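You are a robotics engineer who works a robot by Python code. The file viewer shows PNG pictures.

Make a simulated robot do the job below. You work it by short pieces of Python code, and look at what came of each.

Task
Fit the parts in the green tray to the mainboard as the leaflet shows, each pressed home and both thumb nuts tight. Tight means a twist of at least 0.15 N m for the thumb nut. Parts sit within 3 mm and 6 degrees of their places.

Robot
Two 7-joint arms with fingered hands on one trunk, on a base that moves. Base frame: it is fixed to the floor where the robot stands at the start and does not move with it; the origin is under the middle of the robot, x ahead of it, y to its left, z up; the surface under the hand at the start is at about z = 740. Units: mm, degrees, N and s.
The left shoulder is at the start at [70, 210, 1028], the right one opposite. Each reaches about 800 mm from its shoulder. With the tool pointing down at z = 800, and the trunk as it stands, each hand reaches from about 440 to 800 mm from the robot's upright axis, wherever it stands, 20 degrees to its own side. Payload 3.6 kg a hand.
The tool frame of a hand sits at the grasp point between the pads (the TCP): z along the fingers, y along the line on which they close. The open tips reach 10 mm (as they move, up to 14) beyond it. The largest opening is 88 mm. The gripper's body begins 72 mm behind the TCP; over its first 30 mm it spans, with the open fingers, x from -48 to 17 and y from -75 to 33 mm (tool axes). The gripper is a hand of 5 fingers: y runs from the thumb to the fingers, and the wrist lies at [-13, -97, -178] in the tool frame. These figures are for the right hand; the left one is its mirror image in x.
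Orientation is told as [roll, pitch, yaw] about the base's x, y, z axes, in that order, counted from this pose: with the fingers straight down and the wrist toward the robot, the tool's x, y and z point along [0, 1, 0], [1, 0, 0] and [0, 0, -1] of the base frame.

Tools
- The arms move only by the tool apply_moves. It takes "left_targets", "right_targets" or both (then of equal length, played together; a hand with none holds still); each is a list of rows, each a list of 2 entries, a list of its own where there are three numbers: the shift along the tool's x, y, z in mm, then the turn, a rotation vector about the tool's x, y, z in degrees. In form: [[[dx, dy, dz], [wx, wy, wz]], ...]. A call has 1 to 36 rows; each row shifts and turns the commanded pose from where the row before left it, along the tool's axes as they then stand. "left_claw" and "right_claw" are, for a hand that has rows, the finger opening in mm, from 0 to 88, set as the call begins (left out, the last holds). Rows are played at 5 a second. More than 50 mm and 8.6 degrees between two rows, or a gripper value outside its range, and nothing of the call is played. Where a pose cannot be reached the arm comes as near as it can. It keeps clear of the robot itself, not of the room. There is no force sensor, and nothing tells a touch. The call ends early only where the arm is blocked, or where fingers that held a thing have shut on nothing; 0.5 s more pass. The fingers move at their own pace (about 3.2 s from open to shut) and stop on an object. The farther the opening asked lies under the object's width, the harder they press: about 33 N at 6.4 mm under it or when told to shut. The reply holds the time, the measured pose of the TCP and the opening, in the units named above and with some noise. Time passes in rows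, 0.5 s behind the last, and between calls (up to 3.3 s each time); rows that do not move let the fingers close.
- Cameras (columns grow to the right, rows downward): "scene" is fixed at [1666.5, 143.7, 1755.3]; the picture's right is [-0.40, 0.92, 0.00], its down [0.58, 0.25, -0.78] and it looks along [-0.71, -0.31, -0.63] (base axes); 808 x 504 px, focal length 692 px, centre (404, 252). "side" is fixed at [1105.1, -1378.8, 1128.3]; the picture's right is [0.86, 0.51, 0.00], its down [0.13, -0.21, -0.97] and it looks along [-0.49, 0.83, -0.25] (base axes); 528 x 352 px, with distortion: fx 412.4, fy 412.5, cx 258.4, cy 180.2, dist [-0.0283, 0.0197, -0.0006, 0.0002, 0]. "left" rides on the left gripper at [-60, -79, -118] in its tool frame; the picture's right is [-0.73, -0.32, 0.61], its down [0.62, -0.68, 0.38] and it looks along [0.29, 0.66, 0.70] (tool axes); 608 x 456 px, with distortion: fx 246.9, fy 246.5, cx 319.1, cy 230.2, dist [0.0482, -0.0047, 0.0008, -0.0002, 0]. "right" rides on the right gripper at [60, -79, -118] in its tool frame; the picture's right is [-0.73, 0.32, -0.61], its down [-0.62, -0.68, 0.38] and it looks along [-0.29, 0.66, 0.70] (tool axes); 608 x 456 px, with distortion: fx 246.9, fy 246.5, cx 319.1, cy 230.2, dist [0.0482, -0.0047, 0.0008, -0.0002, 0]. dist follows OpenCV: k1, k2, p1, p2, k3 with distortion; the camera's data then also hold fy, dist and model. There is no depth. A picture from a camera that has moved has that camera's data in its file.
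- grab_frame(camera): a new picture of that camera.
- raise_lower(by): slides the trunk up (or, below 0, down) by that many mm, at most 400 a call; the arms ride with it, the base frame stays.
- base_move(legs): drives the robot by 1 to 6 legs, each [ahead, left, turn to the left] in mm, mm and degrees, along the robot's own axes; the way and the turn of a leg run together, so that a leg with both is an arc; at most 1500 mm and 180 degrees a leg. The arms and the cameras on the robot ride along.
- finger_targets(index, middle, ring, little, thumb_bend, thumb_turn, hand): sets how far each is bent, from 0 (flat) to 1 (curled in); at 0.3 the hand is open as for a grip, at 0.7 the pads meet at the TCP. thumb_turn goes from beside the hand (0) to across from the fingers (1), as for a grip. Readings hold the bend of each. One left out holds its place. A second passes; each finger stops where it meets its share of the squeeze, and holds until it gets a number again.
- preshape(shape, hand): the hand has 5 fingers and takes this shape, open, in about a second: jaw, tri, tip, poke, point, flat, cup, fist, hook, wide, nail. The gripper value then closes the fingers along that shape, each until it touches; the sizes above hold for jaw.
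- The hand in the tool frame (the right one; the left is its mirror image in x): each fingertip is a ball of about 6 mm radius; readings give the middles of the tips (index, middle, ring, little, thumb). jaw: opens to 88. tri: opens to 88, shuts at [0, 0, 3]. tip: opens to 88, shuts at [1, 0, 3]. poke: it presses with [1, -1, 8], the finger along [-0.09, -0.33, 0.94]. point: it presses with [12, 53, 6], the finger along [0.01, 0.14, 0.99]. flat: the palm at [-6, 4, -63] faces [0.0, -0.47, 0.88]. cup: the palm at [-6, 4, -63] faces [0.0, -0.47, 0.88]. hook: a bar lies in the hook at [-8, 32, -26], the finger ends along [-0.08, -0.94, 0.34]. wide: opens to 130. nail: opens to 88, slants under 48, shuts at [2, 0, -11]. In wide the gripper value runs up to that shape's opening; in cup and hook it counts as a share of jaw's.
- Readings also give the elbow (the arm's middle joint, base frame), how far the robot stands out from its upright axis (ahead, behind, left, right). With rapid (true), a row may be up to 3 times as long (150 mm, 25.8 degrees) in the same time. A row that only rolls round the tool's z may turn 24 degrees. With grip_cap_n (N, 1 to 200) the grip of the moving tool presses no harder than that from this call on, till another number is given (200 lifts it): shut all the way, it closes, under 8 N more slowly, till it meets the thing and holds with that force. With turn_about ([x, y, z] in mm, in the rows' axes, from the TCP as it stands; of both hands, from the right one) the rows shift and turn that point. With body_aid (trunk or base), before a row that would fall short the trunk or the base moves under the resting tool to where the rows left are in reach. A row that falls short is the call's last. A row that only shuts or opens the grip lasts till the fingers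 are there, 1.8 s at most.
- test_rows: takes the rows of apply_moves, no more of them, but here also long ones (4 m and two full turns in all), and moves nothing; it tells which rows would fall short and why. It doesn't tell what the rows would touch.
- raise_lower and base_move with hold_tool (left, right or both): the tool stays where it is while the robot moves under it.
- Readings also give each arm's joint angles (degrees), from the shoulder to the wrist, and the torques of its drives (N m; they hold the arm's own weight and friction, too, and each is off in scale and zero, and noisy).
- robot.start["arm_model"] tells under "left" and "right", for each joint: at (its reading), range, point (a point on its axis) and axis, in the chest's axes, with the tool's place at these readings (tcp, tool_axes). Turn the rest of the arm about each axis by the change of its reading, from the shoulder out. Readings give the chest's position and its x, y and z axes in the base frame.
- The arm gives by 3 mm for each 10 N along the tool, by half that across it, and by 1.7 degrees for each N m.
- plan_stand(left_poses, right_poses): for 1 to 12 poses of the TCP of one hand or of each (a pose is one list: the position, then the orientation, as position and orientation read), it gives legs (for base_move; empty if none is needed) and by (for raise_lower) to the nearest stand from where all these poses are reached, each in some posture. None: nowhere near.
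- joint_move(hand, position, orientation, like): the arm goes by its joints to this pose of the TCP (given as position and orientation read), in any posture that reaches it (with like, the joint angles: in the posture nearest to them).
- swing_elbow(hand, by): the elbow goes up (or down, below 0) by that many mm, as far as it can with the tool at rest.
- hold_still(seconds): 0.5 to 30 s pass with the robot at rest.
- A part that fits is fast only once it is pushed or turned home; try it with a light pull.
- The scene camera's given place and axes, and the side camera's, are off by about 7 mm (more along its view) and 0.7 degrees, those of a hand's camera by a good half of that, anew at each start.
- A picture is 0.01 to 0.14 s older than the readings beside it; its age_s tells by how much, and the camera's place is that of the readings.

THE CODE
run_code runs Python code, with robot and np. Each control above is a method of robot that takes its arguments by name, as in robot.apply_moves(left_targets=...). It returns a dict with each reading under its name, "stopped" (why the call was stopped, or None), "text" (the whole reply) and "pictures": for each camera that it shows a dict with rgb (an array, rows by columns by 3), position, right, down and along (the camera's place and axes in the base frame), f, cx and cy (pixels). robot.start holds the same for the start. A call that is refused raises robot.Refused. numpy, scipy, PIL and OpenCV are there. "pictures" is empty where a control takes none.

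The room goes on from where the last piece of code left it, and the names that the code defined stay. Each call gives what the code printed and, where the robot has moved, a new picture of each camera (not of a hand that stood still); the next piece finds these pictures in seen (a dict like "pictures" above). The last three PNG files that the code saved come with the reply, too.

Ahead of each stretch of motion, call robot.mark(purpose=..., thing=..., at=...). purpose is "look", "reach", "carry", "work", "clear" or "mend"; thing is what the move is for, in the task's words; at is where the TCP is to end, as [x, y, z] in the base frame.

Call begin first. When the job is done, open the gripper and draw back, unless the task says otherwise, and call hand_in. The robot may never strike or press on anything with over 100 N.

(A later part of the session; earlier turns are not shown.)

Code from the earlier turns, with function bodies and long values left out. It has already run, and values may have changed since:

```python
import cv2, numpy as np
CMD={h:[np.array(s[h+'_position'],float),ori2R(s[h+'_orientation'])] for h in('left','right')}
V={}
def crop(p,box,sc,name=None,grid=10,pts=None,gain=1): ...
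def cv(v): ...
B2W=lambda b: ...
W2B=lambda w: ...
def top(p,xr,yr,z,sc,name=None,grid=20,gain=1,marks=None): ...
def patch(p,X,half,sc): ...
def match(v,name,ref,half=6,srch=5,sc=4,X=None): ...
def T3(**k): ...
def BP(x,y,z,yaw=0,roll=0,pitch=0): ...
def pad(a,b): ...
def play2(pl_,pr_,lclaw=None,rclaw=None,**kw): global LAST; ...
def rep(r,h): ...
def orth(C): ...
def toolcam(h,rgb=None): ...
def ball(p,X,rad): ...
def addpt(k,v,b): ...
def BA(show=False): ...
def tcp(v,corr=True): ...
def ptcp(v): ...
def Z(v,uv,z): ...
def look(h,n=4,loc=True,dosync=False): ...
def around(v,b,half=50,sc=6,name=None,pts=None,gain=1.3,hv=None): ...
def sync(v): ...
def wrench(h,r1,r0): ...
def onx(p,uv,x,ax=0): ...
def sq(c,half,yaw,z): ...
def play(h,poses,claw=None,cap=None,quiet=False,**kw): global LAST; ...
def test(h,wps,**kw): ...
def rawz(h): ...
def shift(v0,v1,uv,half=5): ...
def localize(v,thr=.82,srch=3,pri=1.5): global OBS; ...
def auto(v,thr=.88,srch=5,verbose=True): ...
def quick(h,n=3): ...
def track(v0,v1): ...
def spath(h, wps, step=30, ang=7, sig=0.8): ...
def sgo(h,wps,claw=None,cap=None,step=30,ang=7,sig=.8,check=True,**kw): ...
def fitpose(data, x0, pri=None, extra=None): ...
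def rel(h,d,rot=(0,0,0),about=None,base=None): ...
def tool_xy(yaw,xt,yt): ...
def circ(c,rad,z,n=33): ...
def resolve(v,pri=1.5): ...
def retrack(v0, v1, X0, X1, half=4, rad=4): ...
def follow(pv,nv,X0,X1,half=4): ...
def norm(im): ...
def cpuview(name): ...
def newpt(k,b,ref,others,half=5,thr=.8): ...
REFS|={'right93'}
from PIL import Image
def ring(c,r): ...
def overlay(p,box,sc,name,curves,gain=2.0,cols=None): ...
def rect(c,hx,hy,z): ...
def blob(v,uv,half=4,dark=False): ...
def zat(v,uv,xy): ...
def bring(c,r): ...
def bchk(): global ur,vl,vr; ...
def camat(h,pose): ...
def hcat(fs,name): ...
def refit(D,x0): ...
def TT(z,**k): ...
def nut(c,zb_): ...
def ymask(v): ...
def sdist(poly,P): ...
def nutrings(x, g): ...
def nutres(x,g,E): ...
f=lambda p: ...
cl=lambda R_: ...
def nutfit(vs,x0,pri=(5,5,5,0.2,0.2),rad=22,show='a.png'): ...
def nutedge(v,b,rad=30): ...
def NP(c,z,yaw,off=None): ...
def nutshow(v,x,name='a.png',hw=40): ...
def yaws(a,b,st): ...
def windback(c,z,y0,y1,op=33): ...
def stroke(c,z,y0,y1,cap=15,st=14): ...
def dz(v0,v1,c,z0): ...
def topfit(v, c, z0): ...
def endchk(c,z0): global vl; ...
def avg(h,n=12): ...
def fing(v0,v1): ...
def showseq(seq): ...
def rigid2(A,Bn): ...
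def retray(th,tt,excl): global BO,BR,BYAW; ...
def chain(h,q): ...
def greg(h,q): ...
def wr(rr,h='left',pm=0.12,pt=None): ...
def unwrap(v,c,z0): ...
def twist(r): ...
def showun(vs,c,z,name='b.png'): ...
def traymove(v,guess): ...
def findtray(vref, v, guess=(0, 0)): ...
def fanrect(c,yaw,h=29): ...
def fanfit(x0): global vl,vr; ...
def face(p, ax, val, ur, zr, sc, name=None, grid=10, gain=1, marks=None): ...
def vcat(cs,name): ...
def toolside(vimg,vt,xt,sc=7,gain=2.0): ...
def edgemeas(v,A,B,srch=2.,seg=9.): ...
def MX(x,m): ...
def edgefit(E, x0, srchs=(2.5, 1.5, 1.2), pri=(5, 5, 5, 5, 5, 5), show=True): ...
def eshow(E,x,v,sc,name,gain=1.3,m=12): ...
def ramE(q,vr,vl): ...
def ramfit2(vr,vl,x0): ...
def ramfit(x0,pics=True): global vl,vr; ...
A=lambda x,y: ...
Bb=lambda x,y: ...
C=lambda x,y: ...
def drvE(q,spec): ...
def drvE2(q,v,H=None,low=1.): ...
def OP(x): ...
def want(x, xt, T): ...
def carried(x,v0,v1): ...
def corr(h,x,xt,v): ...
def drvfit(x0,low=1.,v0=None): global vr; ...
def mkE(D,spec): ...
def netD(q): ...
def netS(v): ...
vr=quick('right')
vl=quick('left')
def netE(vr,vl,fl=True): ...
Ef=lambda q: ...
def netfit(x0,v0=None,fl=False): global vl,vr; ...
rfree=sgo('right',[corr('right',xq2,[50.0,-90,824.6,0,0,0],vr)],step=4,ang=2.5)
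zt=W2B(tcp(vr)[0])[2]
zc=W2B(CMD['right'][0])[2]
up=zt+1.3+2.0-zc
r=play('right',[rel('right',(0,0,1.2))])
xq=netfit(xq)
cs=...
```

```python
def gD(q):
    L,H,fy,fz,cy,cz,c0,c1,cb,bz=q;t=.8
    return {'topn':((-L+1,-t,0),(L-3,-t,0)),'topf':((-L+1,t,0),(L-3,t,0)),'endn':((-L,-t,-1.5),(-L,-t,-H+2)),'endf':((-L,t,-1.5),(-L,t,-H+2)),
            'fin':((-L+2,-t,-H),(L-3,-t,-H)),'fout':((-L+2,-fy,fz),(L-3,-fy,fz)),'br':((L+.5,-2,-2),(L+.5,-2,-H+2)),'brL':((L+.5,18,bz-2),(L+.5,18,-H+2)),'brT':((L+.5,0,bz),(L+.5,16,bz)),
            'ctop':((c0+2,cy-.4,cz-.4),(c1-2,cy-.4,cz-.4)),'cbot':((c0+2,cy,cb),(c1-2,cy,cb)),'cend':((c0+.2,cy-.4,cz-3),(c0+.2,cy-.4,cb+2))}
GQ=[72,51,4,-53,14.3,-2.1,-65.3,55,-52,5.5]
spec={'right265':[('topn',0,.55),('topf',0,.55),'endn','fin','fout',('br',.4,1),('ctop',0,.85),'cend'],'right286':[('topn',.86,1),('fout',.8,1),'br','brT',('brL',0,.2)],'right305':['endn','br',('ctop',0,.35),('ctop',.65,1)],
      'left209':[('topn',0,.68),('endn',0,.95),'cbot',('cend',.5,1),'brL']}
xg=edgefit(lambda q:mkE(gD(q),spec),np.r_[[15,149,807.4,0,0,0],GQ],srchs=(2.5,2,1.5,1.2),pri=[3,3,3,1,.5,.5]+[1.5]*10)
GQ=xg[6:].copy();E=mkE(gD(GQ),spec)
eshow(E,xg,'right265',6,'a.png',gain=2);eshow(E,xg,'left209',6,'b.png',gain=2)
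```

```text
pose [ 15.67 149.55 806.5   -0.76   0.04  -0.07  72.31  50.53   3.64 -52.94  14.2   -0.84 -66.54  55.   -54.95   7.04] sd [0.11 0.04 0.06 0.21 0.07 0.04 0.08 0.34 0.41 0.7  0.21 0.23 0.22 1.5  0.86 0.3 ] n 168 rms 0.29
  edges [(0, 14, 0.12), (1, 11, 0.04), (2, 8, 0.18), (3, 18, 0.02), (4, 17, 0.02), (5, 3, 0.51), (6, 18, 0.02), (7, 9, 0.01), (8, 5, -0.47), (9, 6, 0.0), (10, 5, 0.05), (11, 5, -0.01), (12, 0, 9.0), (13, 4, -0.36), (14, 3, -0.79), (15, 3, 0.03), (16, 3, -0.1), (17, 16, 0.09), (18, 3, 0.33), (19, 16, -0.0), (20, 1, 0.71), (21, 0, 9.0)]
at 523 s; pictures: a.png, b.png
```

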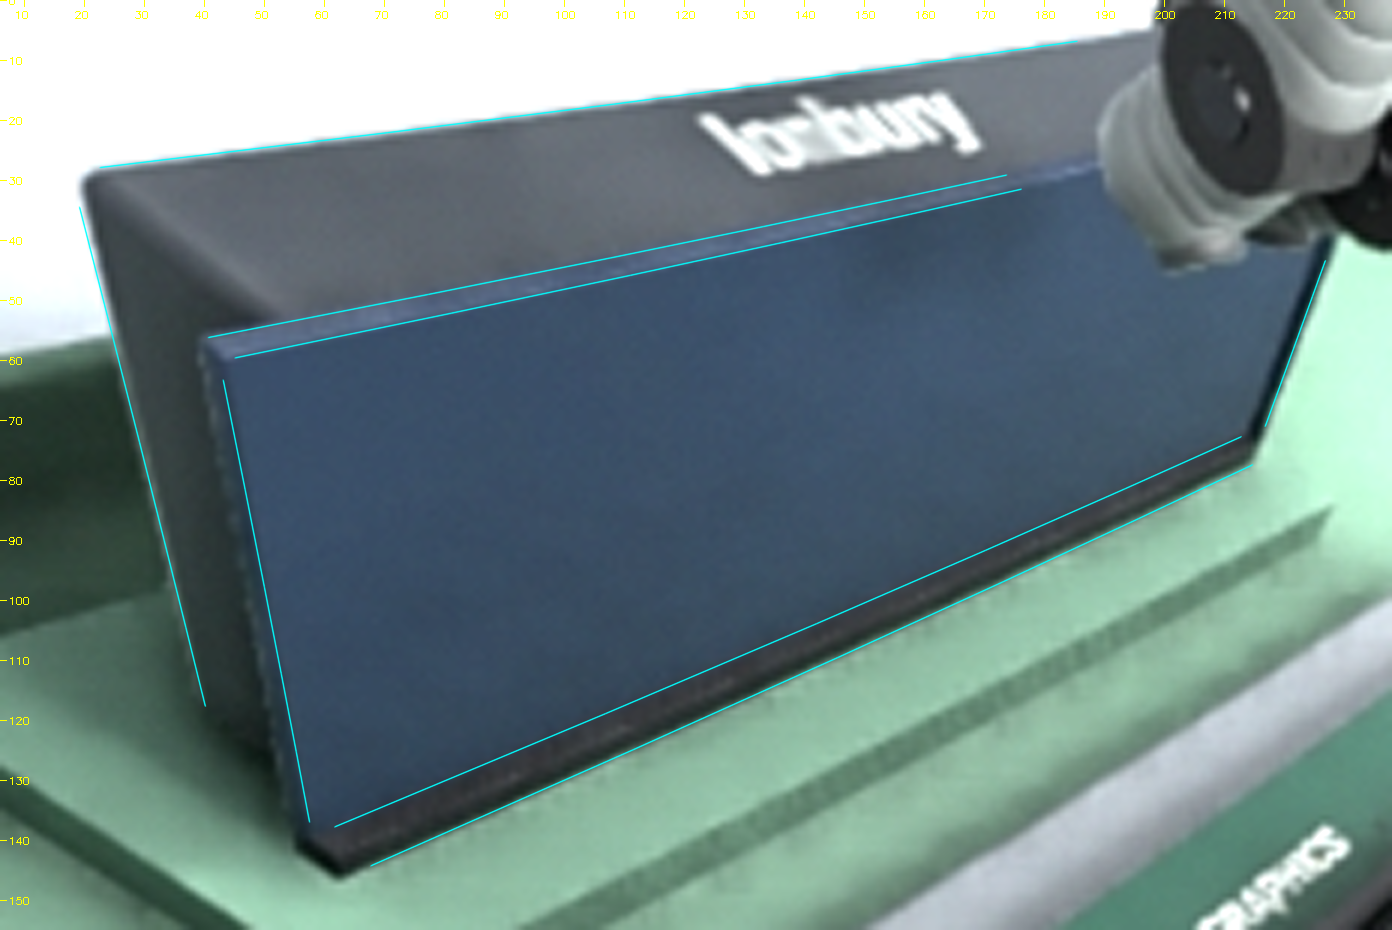

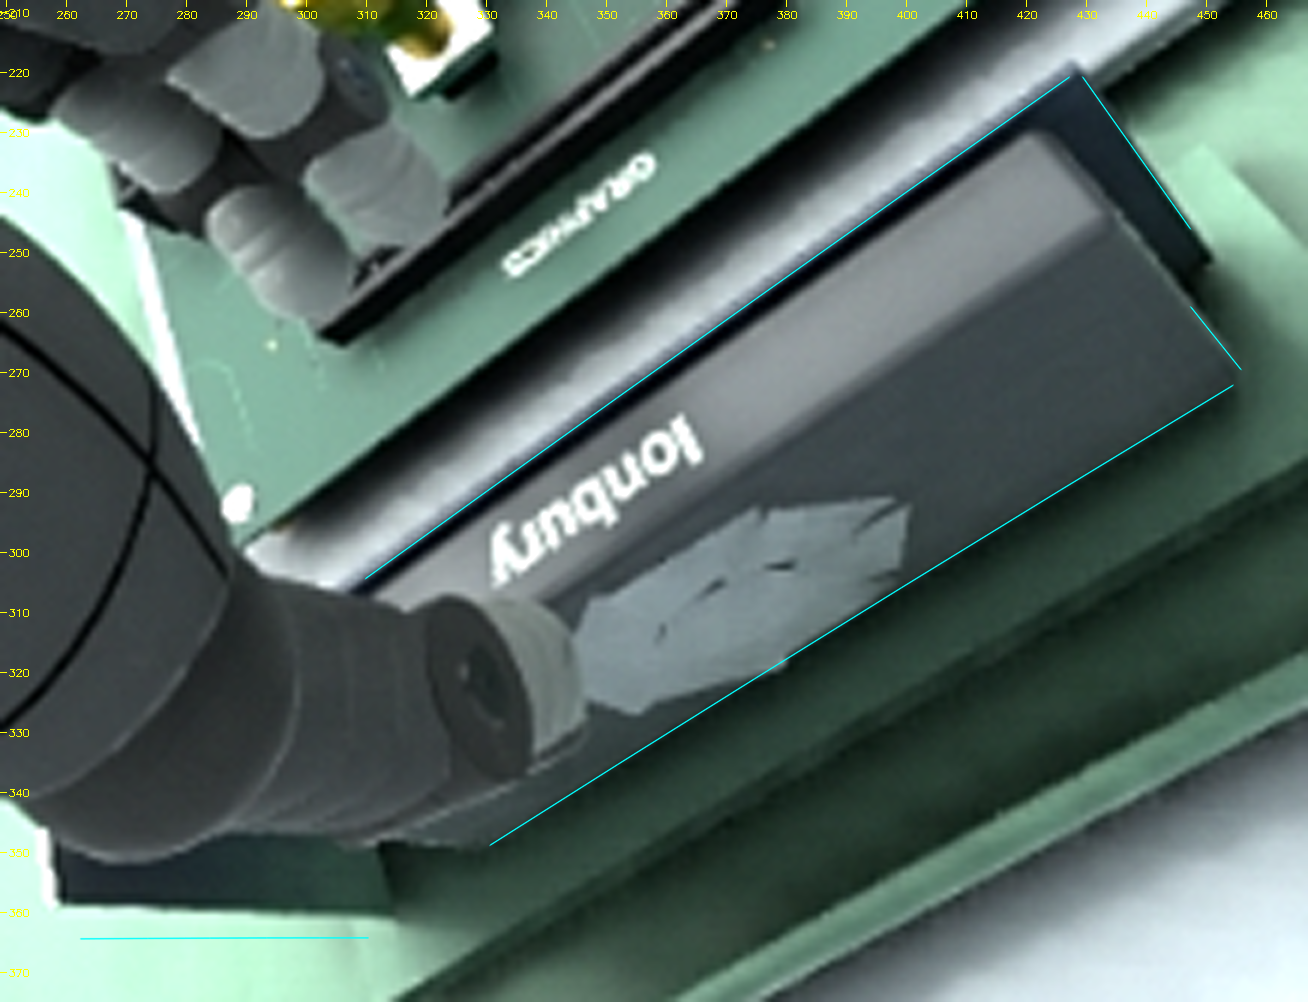

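```python
robot.mark(purpose='clear',thing='network card',at=B2W(np.array([46,-100,870])).tolist())
p0=rel('right',(0,0,-2.2))
play('right',[p0,p0,p0,rel('right',(0,0,2)),rel('right',(0,-.5,10)),rel('right',(0,-1.5,21)),rel('right',(0,-4,34)),rel('right',(0,-7,46)),rel('right',(0,-9,54)),rel('right',(0,-10,57))],claw=18)
vr=quick('right');localize(vr,srch=7,pri=3)
w=quick('left');localize(w,srch=7,pri=3);ptcp(w);sync(w)
robot.mark(purpose='reach',thing='graphics card',at=B2W(np.array([16,155.7,798.5])).tolist())
sgo('left',[BP(16,155.7,820,-90),BP(16,155.7,798.5,-90)],claw=32,step=13)
g0=quick('left');localize(g0,srch=7,pri=3);ptcp(g0);h0=quick('right');localize(h0,srch=7,pri=3)
def gS(vl,vr): return {vl:[('topn',0,.36),('topn',.0,.01),('endn',0,.95),('cbot',0,.4),('cend',.5,1)],vr:['endf','br',('topn',0,.03),('ctop',0,.3)]}
E=mkE(gD(GQ),gS(g0,h0))
eshow(E,xg,g0,5,'a.png',gain=2,m=90);eshow(E,xg,h0,7,'b.png',gain=2,m=30)
```

```text
right t 525.8 stop None B [ 45.43 -98.76 868.9 ] ori [ 1.4  -4.4  91.51] gap 17.6 | cmd [  46.51 -100.09  870.43] [ 1.6  -4.5  91.69]
   q [84.5, 30.9, -90.6, 87.1, 114.7, -55.1, -45.6] tau [14.86, 0.54, 5.87, 1.17, 0.56, 0.44, 0.06] chest [122.3, 4.3, 1088.3] 
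   tips [[6.3, 15.5, 2.5], [-7.1, 14.5, 3.0], [-20.7, -5.1, -45.4], [-30.0, -6.3, -51.6], [-0.3, -15.7, 2.6]]
right307 n 17 rms 0.3 corr [-1.58 -0.46 -0.5   0.02  0.02  0.08]
left308 n 10 rms 0.31 corr [ 0.   -1.59  2.53  0.02 -0.   -0.04]
left308 raw [ 13.41 156.19 835.71] [ -0.38  -0.07 -89.91] minus cmd [0.16 3.18 0.99]
left308 vis [ 13.09 153.4  834.57] [ -0.41  -0.1  -89.89] minus cmd [-0.16  0.39 -0.15]
left t 527.2 stop None B [ 16.21 157.36 799.1 ] ori [  0.     0.2  -89.89] gap 30.9 | cmd [ 16.  155.7 798.5] [  0.   0. -90.]
   q [91.8, 60.9, -112.0, 93.1, 128.1, -54.1, -75.9] tau [11.18, -0.29, 6.33, -0.4, 0.33, 0.21, 0.0] chest [123.9, 3.9, 1086.5] 
   tips [[-7.7, 22.0, 3.2], [6.7, 21.4, 4.0], [21.4, -6.2, -46.1], [30.9, -7.4, -51.5], [0.2, -22.5, 4.3]]
left309 n 8 rms 0.32 corr [ 0.12 -1.34  1.44 -0.01  0.07 -0.02]
left309 raw [ 16.81 158.1  799.73] [ -0.08   0.14 -89.95] minus cmd [0.81 2.4  1.23]
left309 vis [ 16.18 156.38 799.04] [ -0.13   0.19 -89.96] minus cmd [0.18 0.68 0.54]
right310 n 15 rms 0.2 corr [-1.48 -0.54 -0.62 -0.03 -0.02  0.13]
at 527 s; pictures: scene, right, left, side, a.png, b.png
```

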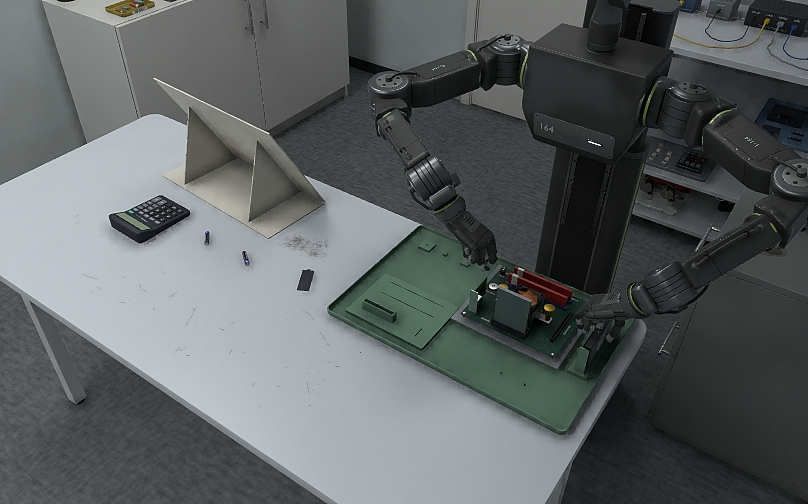

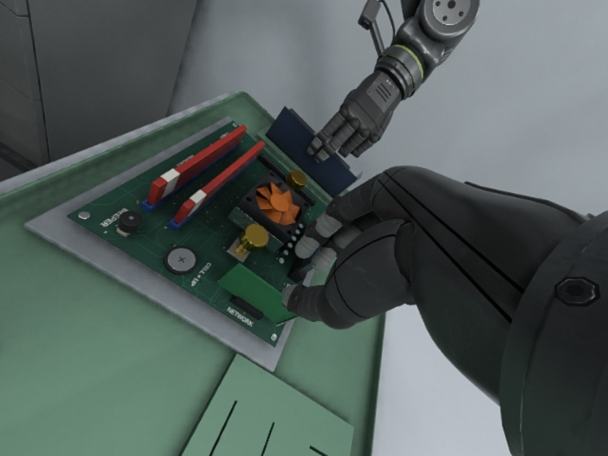

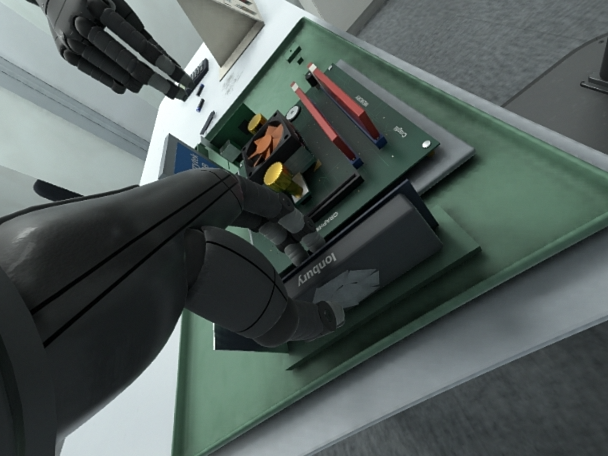

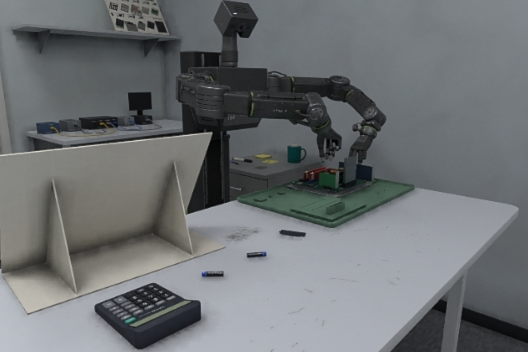

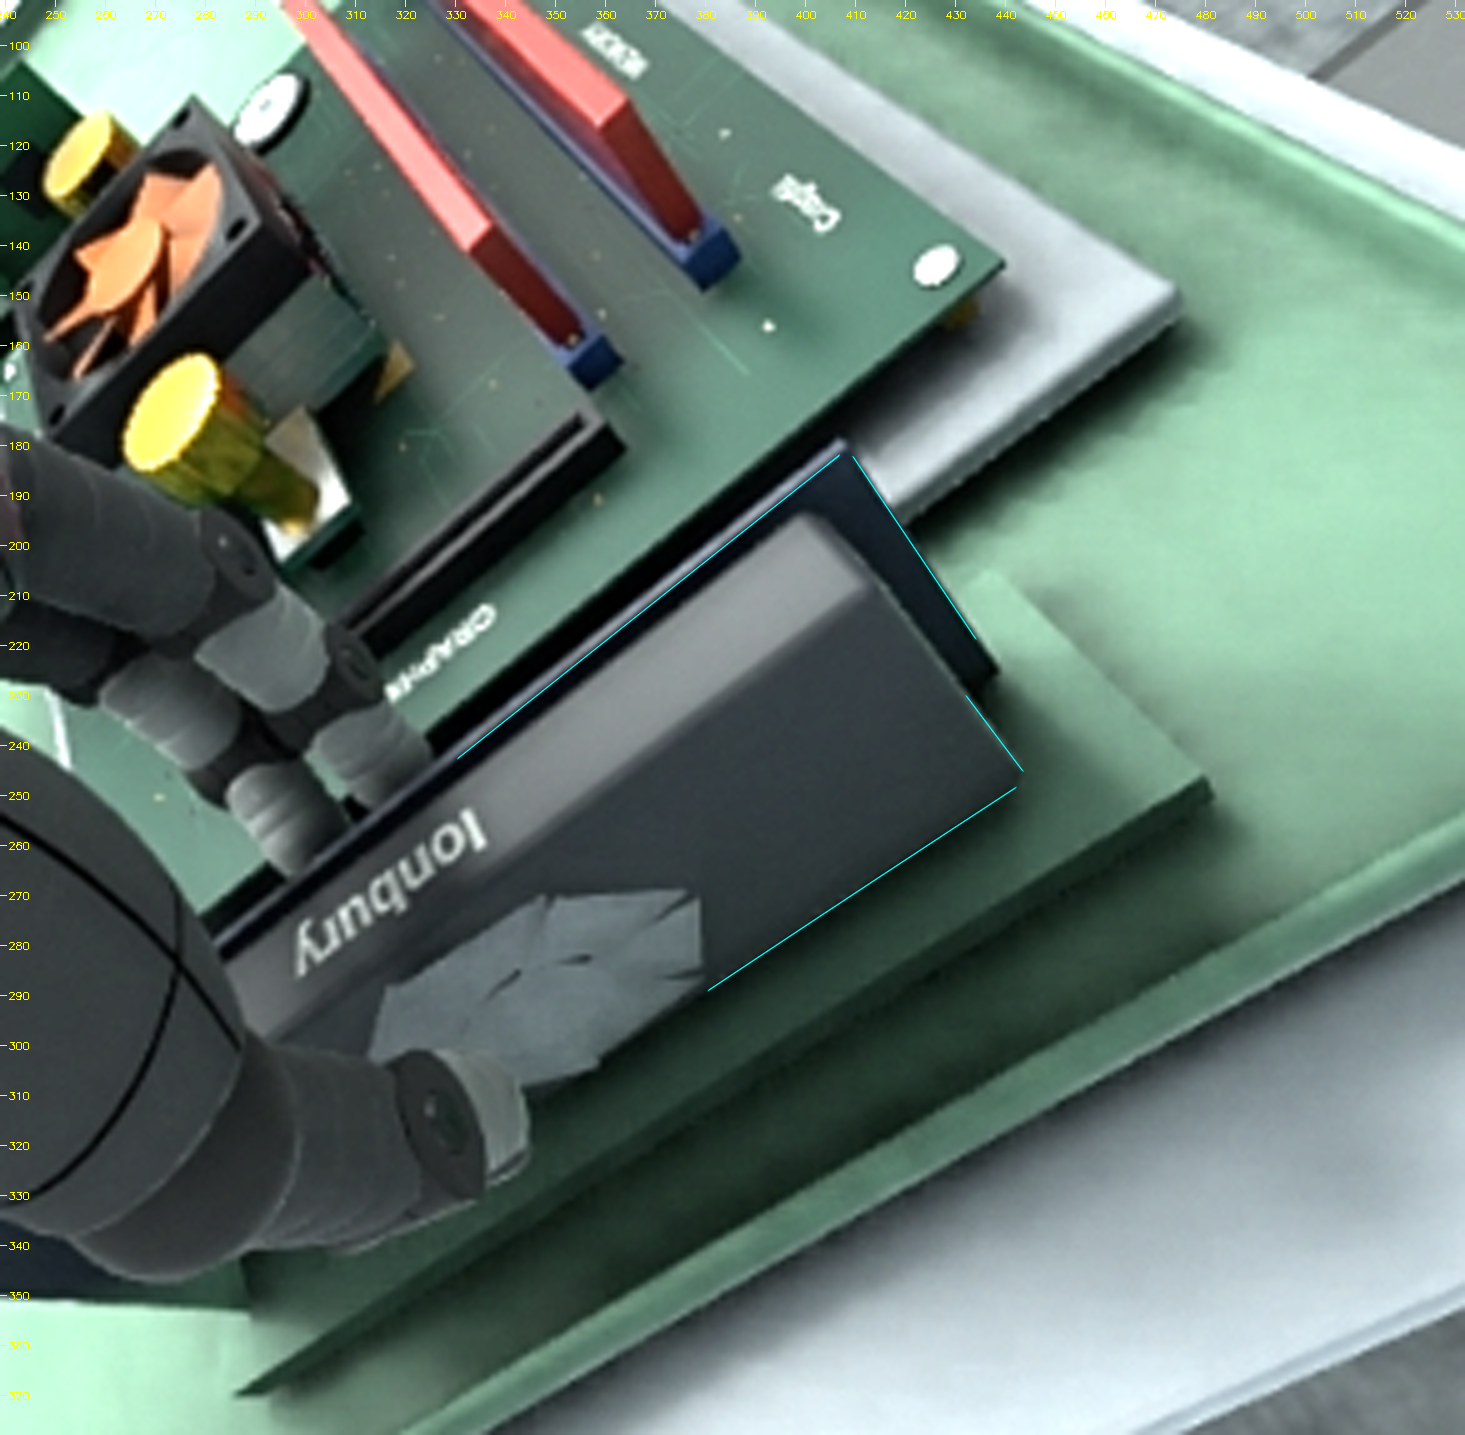

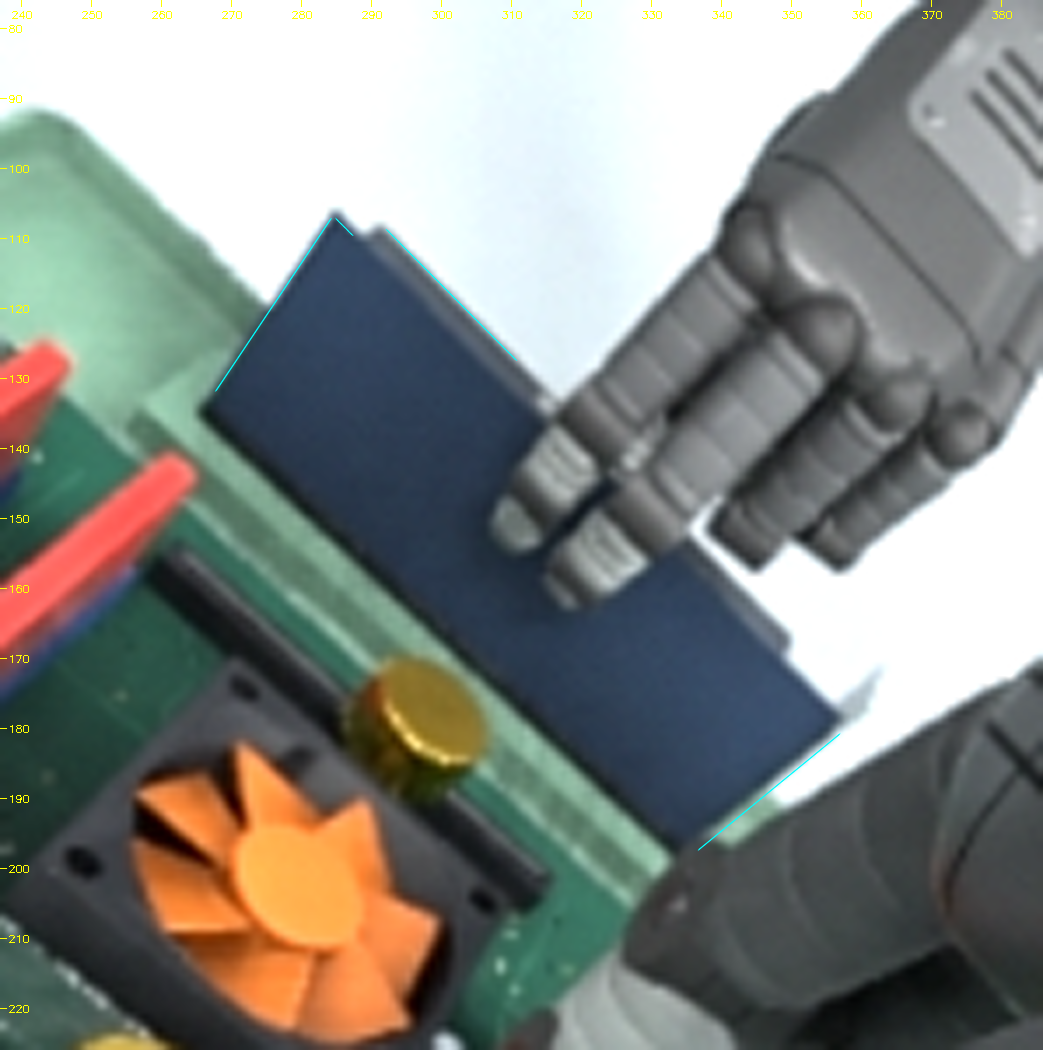

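```python
def gD(q):
    L,H,fy,fz,cy,cz,c0,cb,by,ci,Lb=q;t=.8;c1=55
    return {'topn':((-L+1,-t,0),(L-3,-t,0)),'topf':((-L+1,t,0),(L-3,t,0)),'endn':((-L,-t,-1.5),(-L,-t,-H+2)),'endf':((-L,t,-1.5),(-L,t,-H+2)),
            'fin':((-L+2,-t,-H),(L-3,-t,-H)),'fout':((-L+2,-fy,fz),(L-3,-fy,fz)),'far':((L,-t,-2),(L,-t,-H+4)),'brL':((Lb,by,4),(Lb,by,-H+2)),
            'ctop':((c0+2,cy-.4,cz-.4),(c1-2,cy-.4,cz-.4)),'cbot':((c0+2,cy,cb),(c1-2,cy,cb)),'cend':((c0+.2,cy-.4,cz-3),(c0+.2,cy-.4,cb+2)),'cin':((c0+3,ci,cz),(c1-2,ci,cz))}
def gS(vl,vr): return {vl:[('topf',0,.62),('cin',0,.7),('endf',0,.95),('cbot',0,.4),('cend',.5,1),'brL'],vr:['endf','far',('fout',0,.42),('fout',.72,.95),('ctop',0,.3),('ctop',.8,1)]}
spec=gS(g0,h0);spec['right265']=[('topn',0,.55),('topf',0,.55),'endn','fin','fout',('ctop',0,.85),'cend'];spec[g0]=spec[g0]+[('topn',0,.36)]
GQ=[71.8,50.8,3.6,-53.3,14.2,-1.5,-66,-54.5,16,1.5,72]
xg=edgefit(lambda q:mkE(gD(q),spec),np.r_[[15.2,149,807.3,-.3,0,0],GQ],srchs=(2,1.5,1.2,1.),pri=[3,3,3,1,.5,.5]+[1.5]*10+[.2])
GQ=xg[6:].copy();E=mkE(gD(GQ),spec)
xg0=edgefit(mkE(gD(GQ),gS(g0,h0)),xg[:6],srchs=(1.2,1.))
eshow(E,xg,g0,6,'a.png',gain=2);eshow(E,xg,h0,8,'b.png',gain=2)
```

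```text
pose [ 15.35 148.79 807.64   0.38  -0.05  -0.03  72.19  52.08   3.27 -55.25  14.34  -1.55 -66.59 -55.03  15.57   2.38  72.  ] sd [0.2  0.04 0.05 0.16 0.05 0.04 0.2  0.28 0.26 0.39 0.19 0.21 0.24 0.46 0.2  0.18 0.2 ] n 167 rms 0.15
  edges [(0, 17, -0.06), (1, 15, -0.0), (2, 5, -0.26), (3, 8, -0.0), (4, 2, 0.12), (5, 7, 0.0), (6, 10, 0.06), (7, 3, -0.07), (8, 2, 0.02), (9, 4, 0.03), (10, 2, -0.18), (11, 2, -0.17), (12, 1, -0.43), (13, 14, -0.01), (14, 8, -0.02), (15, 8, -0.14), (16, 18, -0.0), (17, 17, 0.01), (18, 18, 0.01), (19, 6, 0.1)]
pose [ 15.49 148.7  807.49   0.46   0.08  -0.03] sd [0.09 0.1  0.14 0.12 0.12 0.07] n 68 rms 0.12
  edges [(0, 17, -0.03), (1, 15, 0.02), (2, 5, -0.09), (3, 8, -0.0), (4, 2, 0.2), (5, 7, -0.03), (6, 3, -0.12), (7, 2, -0.06), (8, 4, 0.07), (9, 2, -0.04), (10, 2, -0.12), (11, 1, -0.26)]
at 527 s; pictures: a.png, b.png
```

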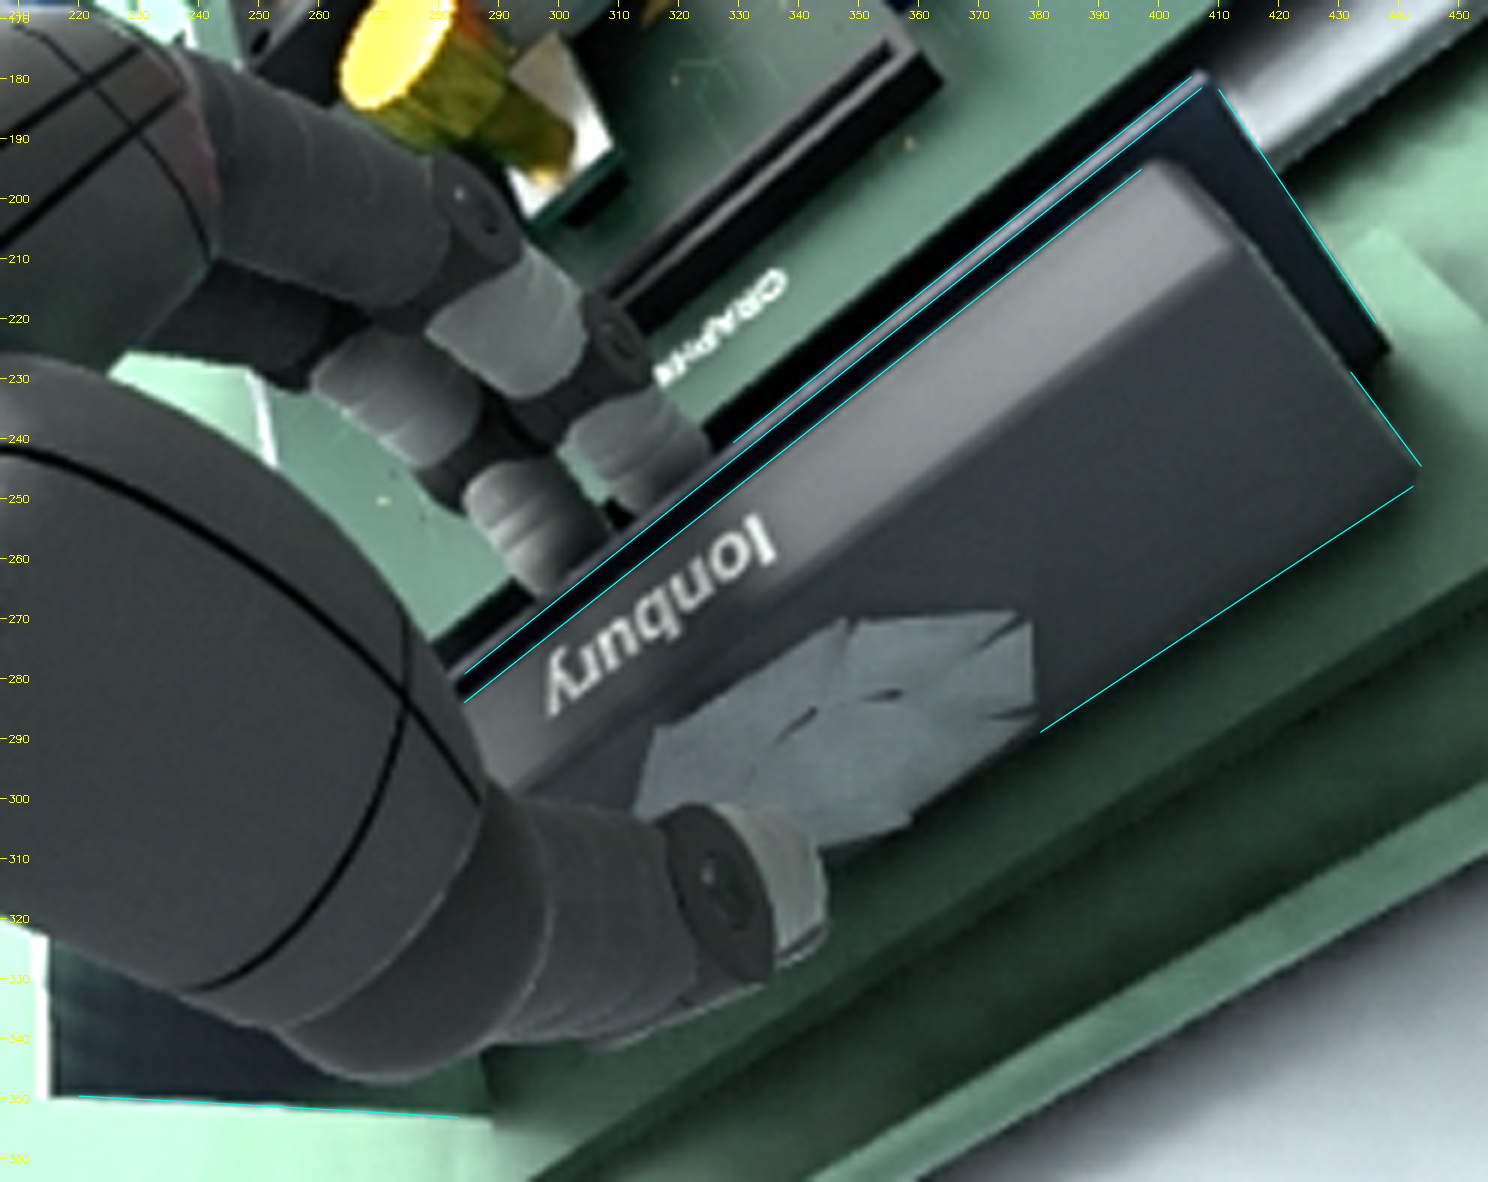

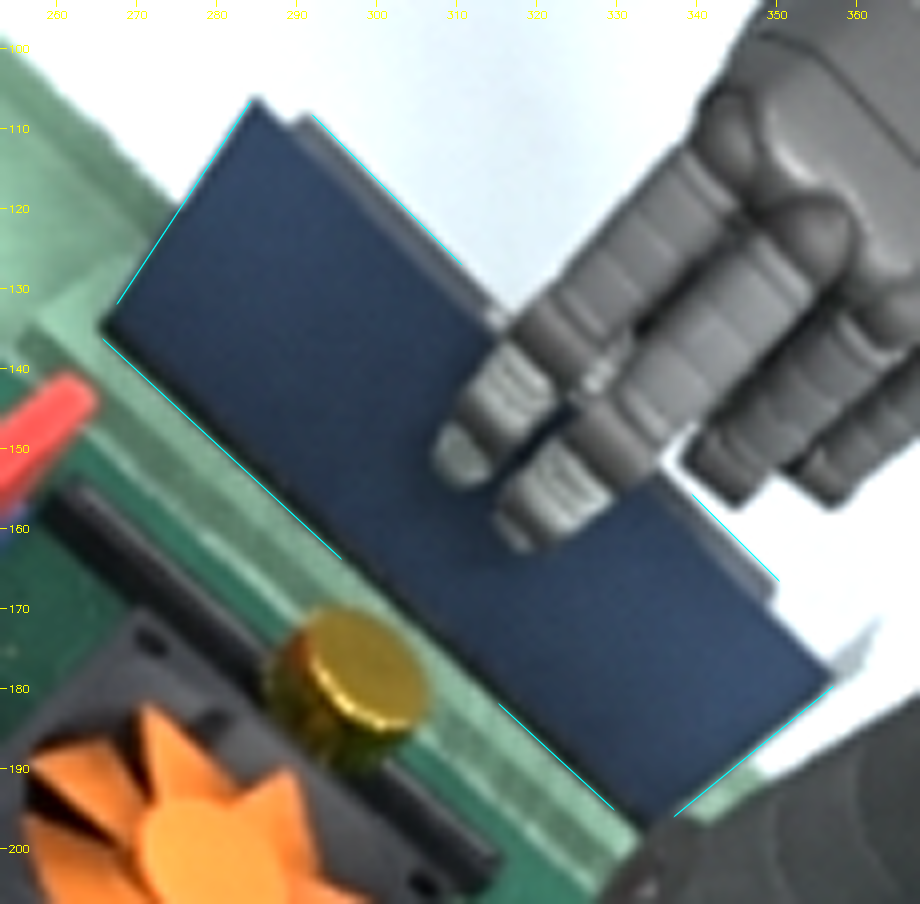

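```python
REFS.add(g0)
pa=rel('left',(0,-1.2,-.5))
rg=play('left',[pa]*6,claw=0,cap=25)
robot.mark(purpose='carry',thing='graphics card',at=B2W(np.array([8,88.5,818])).tolist())
r=sgo('left',[rel('left',(0,0,18))],step=8)
wrench('left',r,rg)
def gfit(x0,v0=None,sp=None):
    global vr,vl
    vr=quick('right');localize(vr,srch=7,pri=3);vl=quick('left');localize(vl,srch=7,pri=3)
    if v0: x0=carried(x0,v0,vl)
    E=mkE(gD(GQ),(sp or gS)(vl,vr))
    x=edgefit([e for e in E[2:]],x0[:6],srchs=(4,3,2),pri=[2,2,2,5,5,5],show=False)
    x=edgefit(E,x,srchs=(1.5,1.2,1.),pri=[2,2,2,5,5,5])
    print('tab ends',W2B(MX(x,(GT[0]-44.5,GT[1],-61.8))).round(2),W2B(MX(x,(GT[0]+44.5,GT[1],-61.8))).round(2),'top-tcp',(x[:3]-W2B(tcp(vl)[0])).round(2),'tcp-cmd',((tcp(vl)[0]-CMD['left'][0])@BR).round(2))
    eshow(E,x,vl,5,'t0.png',m=14,gain=2);eshow(E,x,vr,5,'t1.png',m=14,gain=2);hcat(['t0.png','t1.png'],'a.png');import os;os.remove('t0.png');os.remove('t1.png')
    return x
GT=[2.5,0]
xh=gfit(xg0,g0)
assert np.abs(xh[:3]-W2B(tcp(vl)[0])-[-.7,-6.3,9]).max()<3 and np.abs(xh[3:]).max()<6
v0=vl
H_=corr('left',xh,[7.2,82.15,771.5+8+61.8,0,0,0],vl)
rfree=sgo('left',[rel('left',(-1,-6,22)),rel('left',(0,4,8),base=H_),H_],step=16)
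xq=gfit(xh,v0)
top(vl,(-45,80),(135,165),752.3,12,'b.png',gain=1.3,grid=5);
```

```text
left t 529.0 stop None B [ 15.7  155.92 799.5 ] ori [  0.     0.1  -89.89] gap 8.8 | cmd [ 16.  154.5 798. ] [  0.   0. -90.]
   q [91.7, 60.9, -112.1, 93.2, 128.0, -53.9, -75.9] tau [10.8, 0.29, 6.52, -1.45, 0.04, 0.2, -0.01] chest [123.5, 3.8, 1086.5] 
   tips [[-4.0, 10.1, 2.6], [7.9, 9.6, 2.9], [19.7, -6.0, -51.1], [30.2, -6.7, -55.9], [0.0, -12.1, 2.5]]
left t 530.4 stop None B [ 14.96 156.99 815.8 ] ori [  0.     0.2  -89.69] gap 8.1 | cmd [ 16.  154.5 816. ] [  0.   0. -90.]
   q [93.6, 61.8, -111.2, 94.5, 127.4, -55.7, -73.8] tau [11.45, 0.03, 7.07, -0.75, 0.41, 0.18, 0.03] chest [124.0, 4.1, 1086.5] 
   tips [[-2.0, 9.2, 2.6], [6.3, 9.7, 2.8], [21.1, -3.2, -54.9], [31.8, -6.1, -59.8], [-0.4, -13.3, 1.6]]
wrench on tool (tool axes) [ 1.97 -1.06  2.05  0.01 -0.24  0.13] | vertical only: F 1.6 at x,y -59.2 146.3
right311 n 16 rms 0.2 corr [-1.49 -0.63 -0.7  -0.03 -0.01  0.12]
left312 n 10 rms 0.28 corr [ 0.39 -1.47 -0.77  0.08  0.02  0.  ]
pose [ 15.79 149.73 824.93   0.11  -2.     3.86] sd [0.12 0.87 0.18 0.97 0.19 0.24] n 31 rms 0.16
pose [ 15.79 150.44 824.96  -0.21  -2.02   4.45] sd [0.12 0.11 0.14 0.12 0.13 0.08] n 66 rms 0.19
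  edges [(0, 15, -0.1), (1, 16, 0.05), (2, 5, 0.21), (3, 8, -0.02), (4, 2, -0.31), (5, 4, -0.15), (6, 3, -0.16), (7, 3, 0.33), (8, 4, 0.01), (9, 2, -0.34), (10, 3, 0.0), (11, 1, -0.42)]
tab ends [-23.86 147.12 761.71] [ 64.81 154.02 764.86] top-tcp [ 0.64 -5.48  9.13] tcp-cmd [-0.84  1.41 -0.17]
left t 532.4 stop None B [  7.37  88.83 832.5 ] ori [ -1.8   -0.2  -94.19] gap 7.2 | cmd [  7.51  86.28 832.38] [ -2.03   0.06 -94.44]
   q [95.1, 54.6, -110.6, 98.3, 126.6, -54.5, -66.3] tau [11.77, -0.64, 7.26, -0.5, 0.35, 0.31, 0.03] chest [123.2, 3.6, 1087.9] 
   tips [[-9.8, 9.8, 2.7], [7.2, 9.2, 3.0], [21.1, -3.2, -54.9], [31.8, -6.1, -59.8], [-0.4, -13.3, 1.6]]
right313 n 15 rms 0.23 corr [-1.49 -0.58 -0.76 -0.02 -0.01  0.13]
left314 n 10 rms 0.19 corr [ 0.03 -1.11 -0.2  -0.01 -0.02  0.06]
pose [  5.44  78.85 841.78   4.22  -0.94  -5.  ] sd [0.18 0.76 0.23 0.8  0.19 0.35] n 27 rms 0.52
pose [  5.67  79.9  841.62   3.37  -0.77  -4.66] sd [0.1  0.17 0.14 0.16 0.14 0.18] n 45 rms 0.33
  edges [(0, 12, -0.17), (1, 7, 0.25), (2, 5, 0.02), (3, 5, -0.02), (4, 2, -0.57), (5, 0, 9.0), (6, 4, -0.38), (7, 0, 9.0), (8, 3, 0.24), (9, 2, 0.18), (10, 3, -0.06), (11, 2, -0.12)]
tab ends [-35.07  86.86 779.37] [ 53.63  79.64 780.57] top-tcp [-1.07 -7.19  8.83] tcp-cmd [-0.78  0.81  0.42]
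at 532 s; pictures: scene, left, side, a.png, b.png
```

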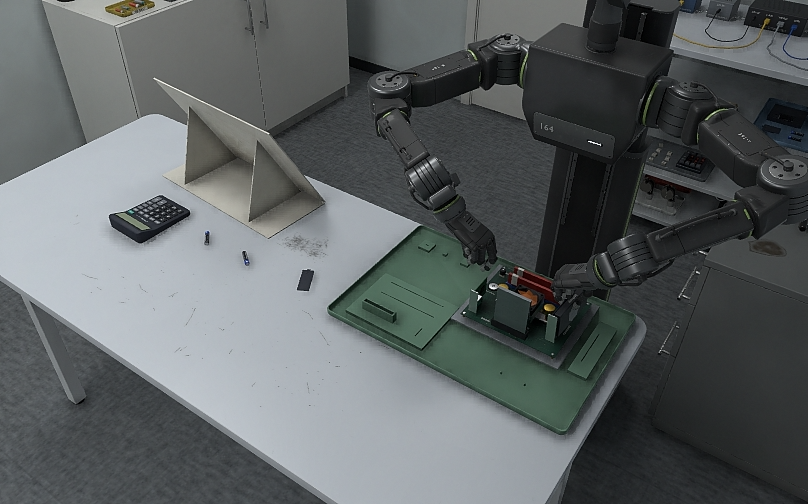

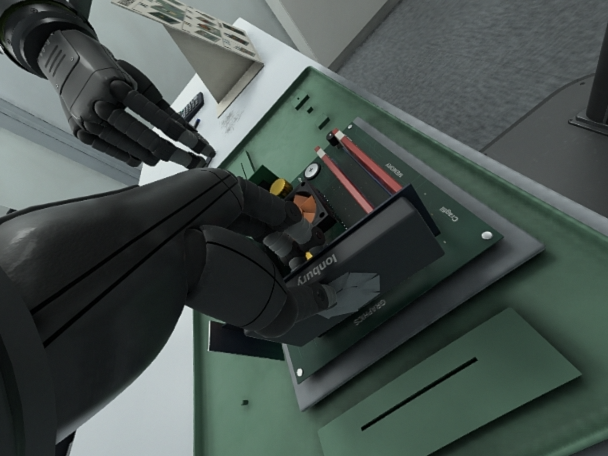

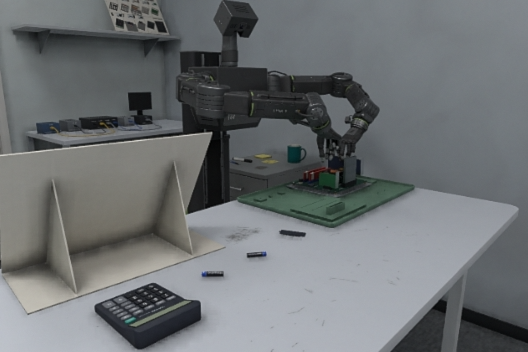

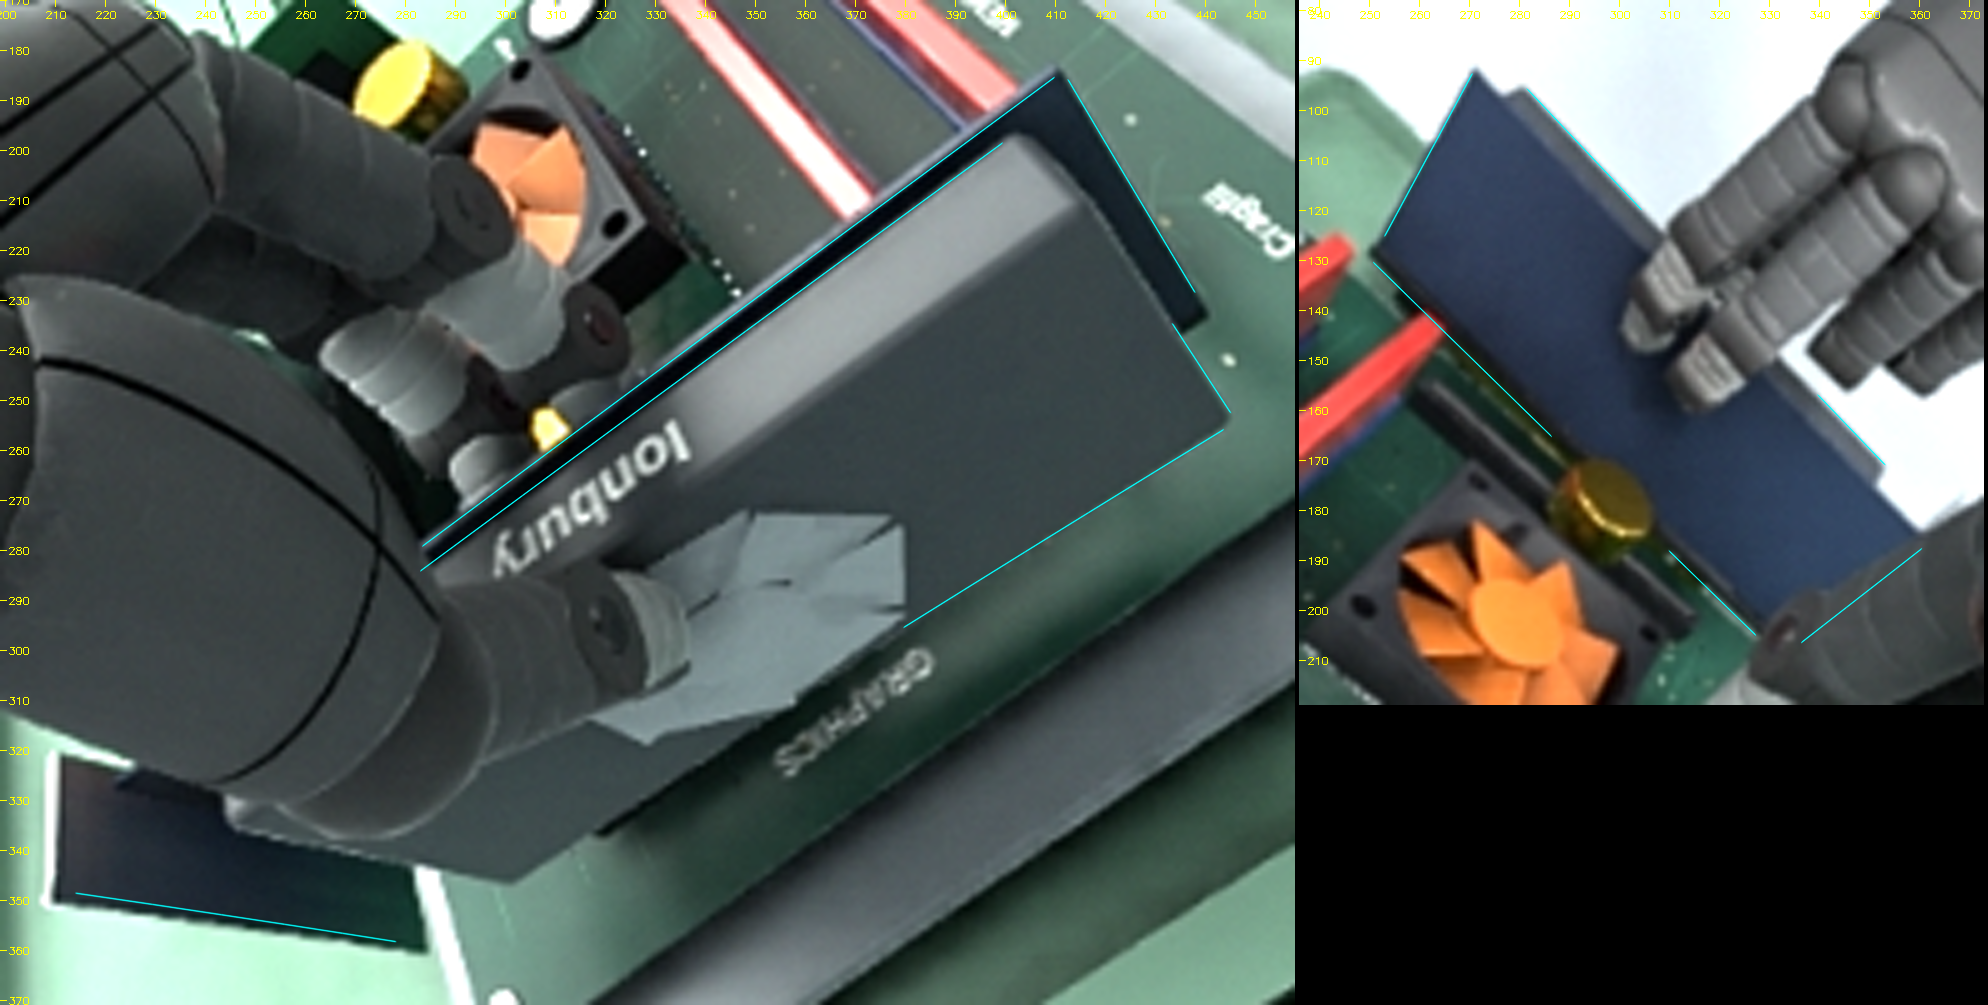

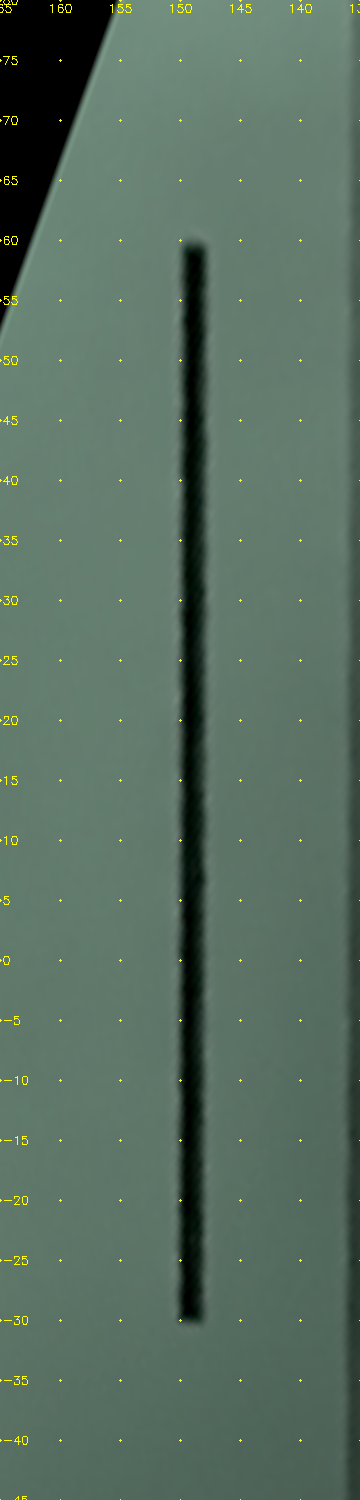

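```python
GT=[-.25,-.15]
def gS2(vl,vr): return {vl:[('topf',0,.38),('cin',0,.45),('endf',0,.95),('cbot',0,.4),('cbot',.88,1),('cend',.5,1),'brL'],vr:['endf',('fout',0,.04),('ctop',0,.3),('ctop',.8,1),('topf',0,.03)]}
xq=gfit(xq+[0,0,0,0,0,.8],sp=gS2)
face(vr,1,82.15,(-70,70),(758,800),12,'b.png',gain=2.4);
```

```text
right315 n 16 rms 0.22 corr [-1.5  -0.59 -0.77 -0.02 -0.01  0.13]
left316 n 10 rms 0.2 corr [ 0.03 -1.11 -0.19 -0.01 -0.02  0.06]
pose [  5.82  80.64 841.35   3.11  -0.57  -3.98] sd [0.1  0.16 0.17 0.25 0.16 0.08] n 32 rms 0.28
pose [  5.8   80.54 841.39   3.29  -0.53  -3.93] sd [0.09 0.08 0.14 0.12 0.13 0.06] n 52 rms 0.18
  edges [(0, 11, -0.11), (1, 10, 0.1), (2, 5, 0.01), (3, 6, 0.04), (4, 1, -0.22), (5, 1, -0.83), (6, 7, -0.04), (7, 4, -0.22), (8, 1, 0.37), (9, 3, -0.05), (10, 2, -0.21), (11, 1, 0.04)]
tab ends [-38.04  86.95 779.27] [ 50.75  80.85 780.1 ] top-tcp [-0.94 -6.55  8.6 ] tcp-cmd [-0.78  0.81  0.42]
at 532 s; pictures: a.png, b.png
```

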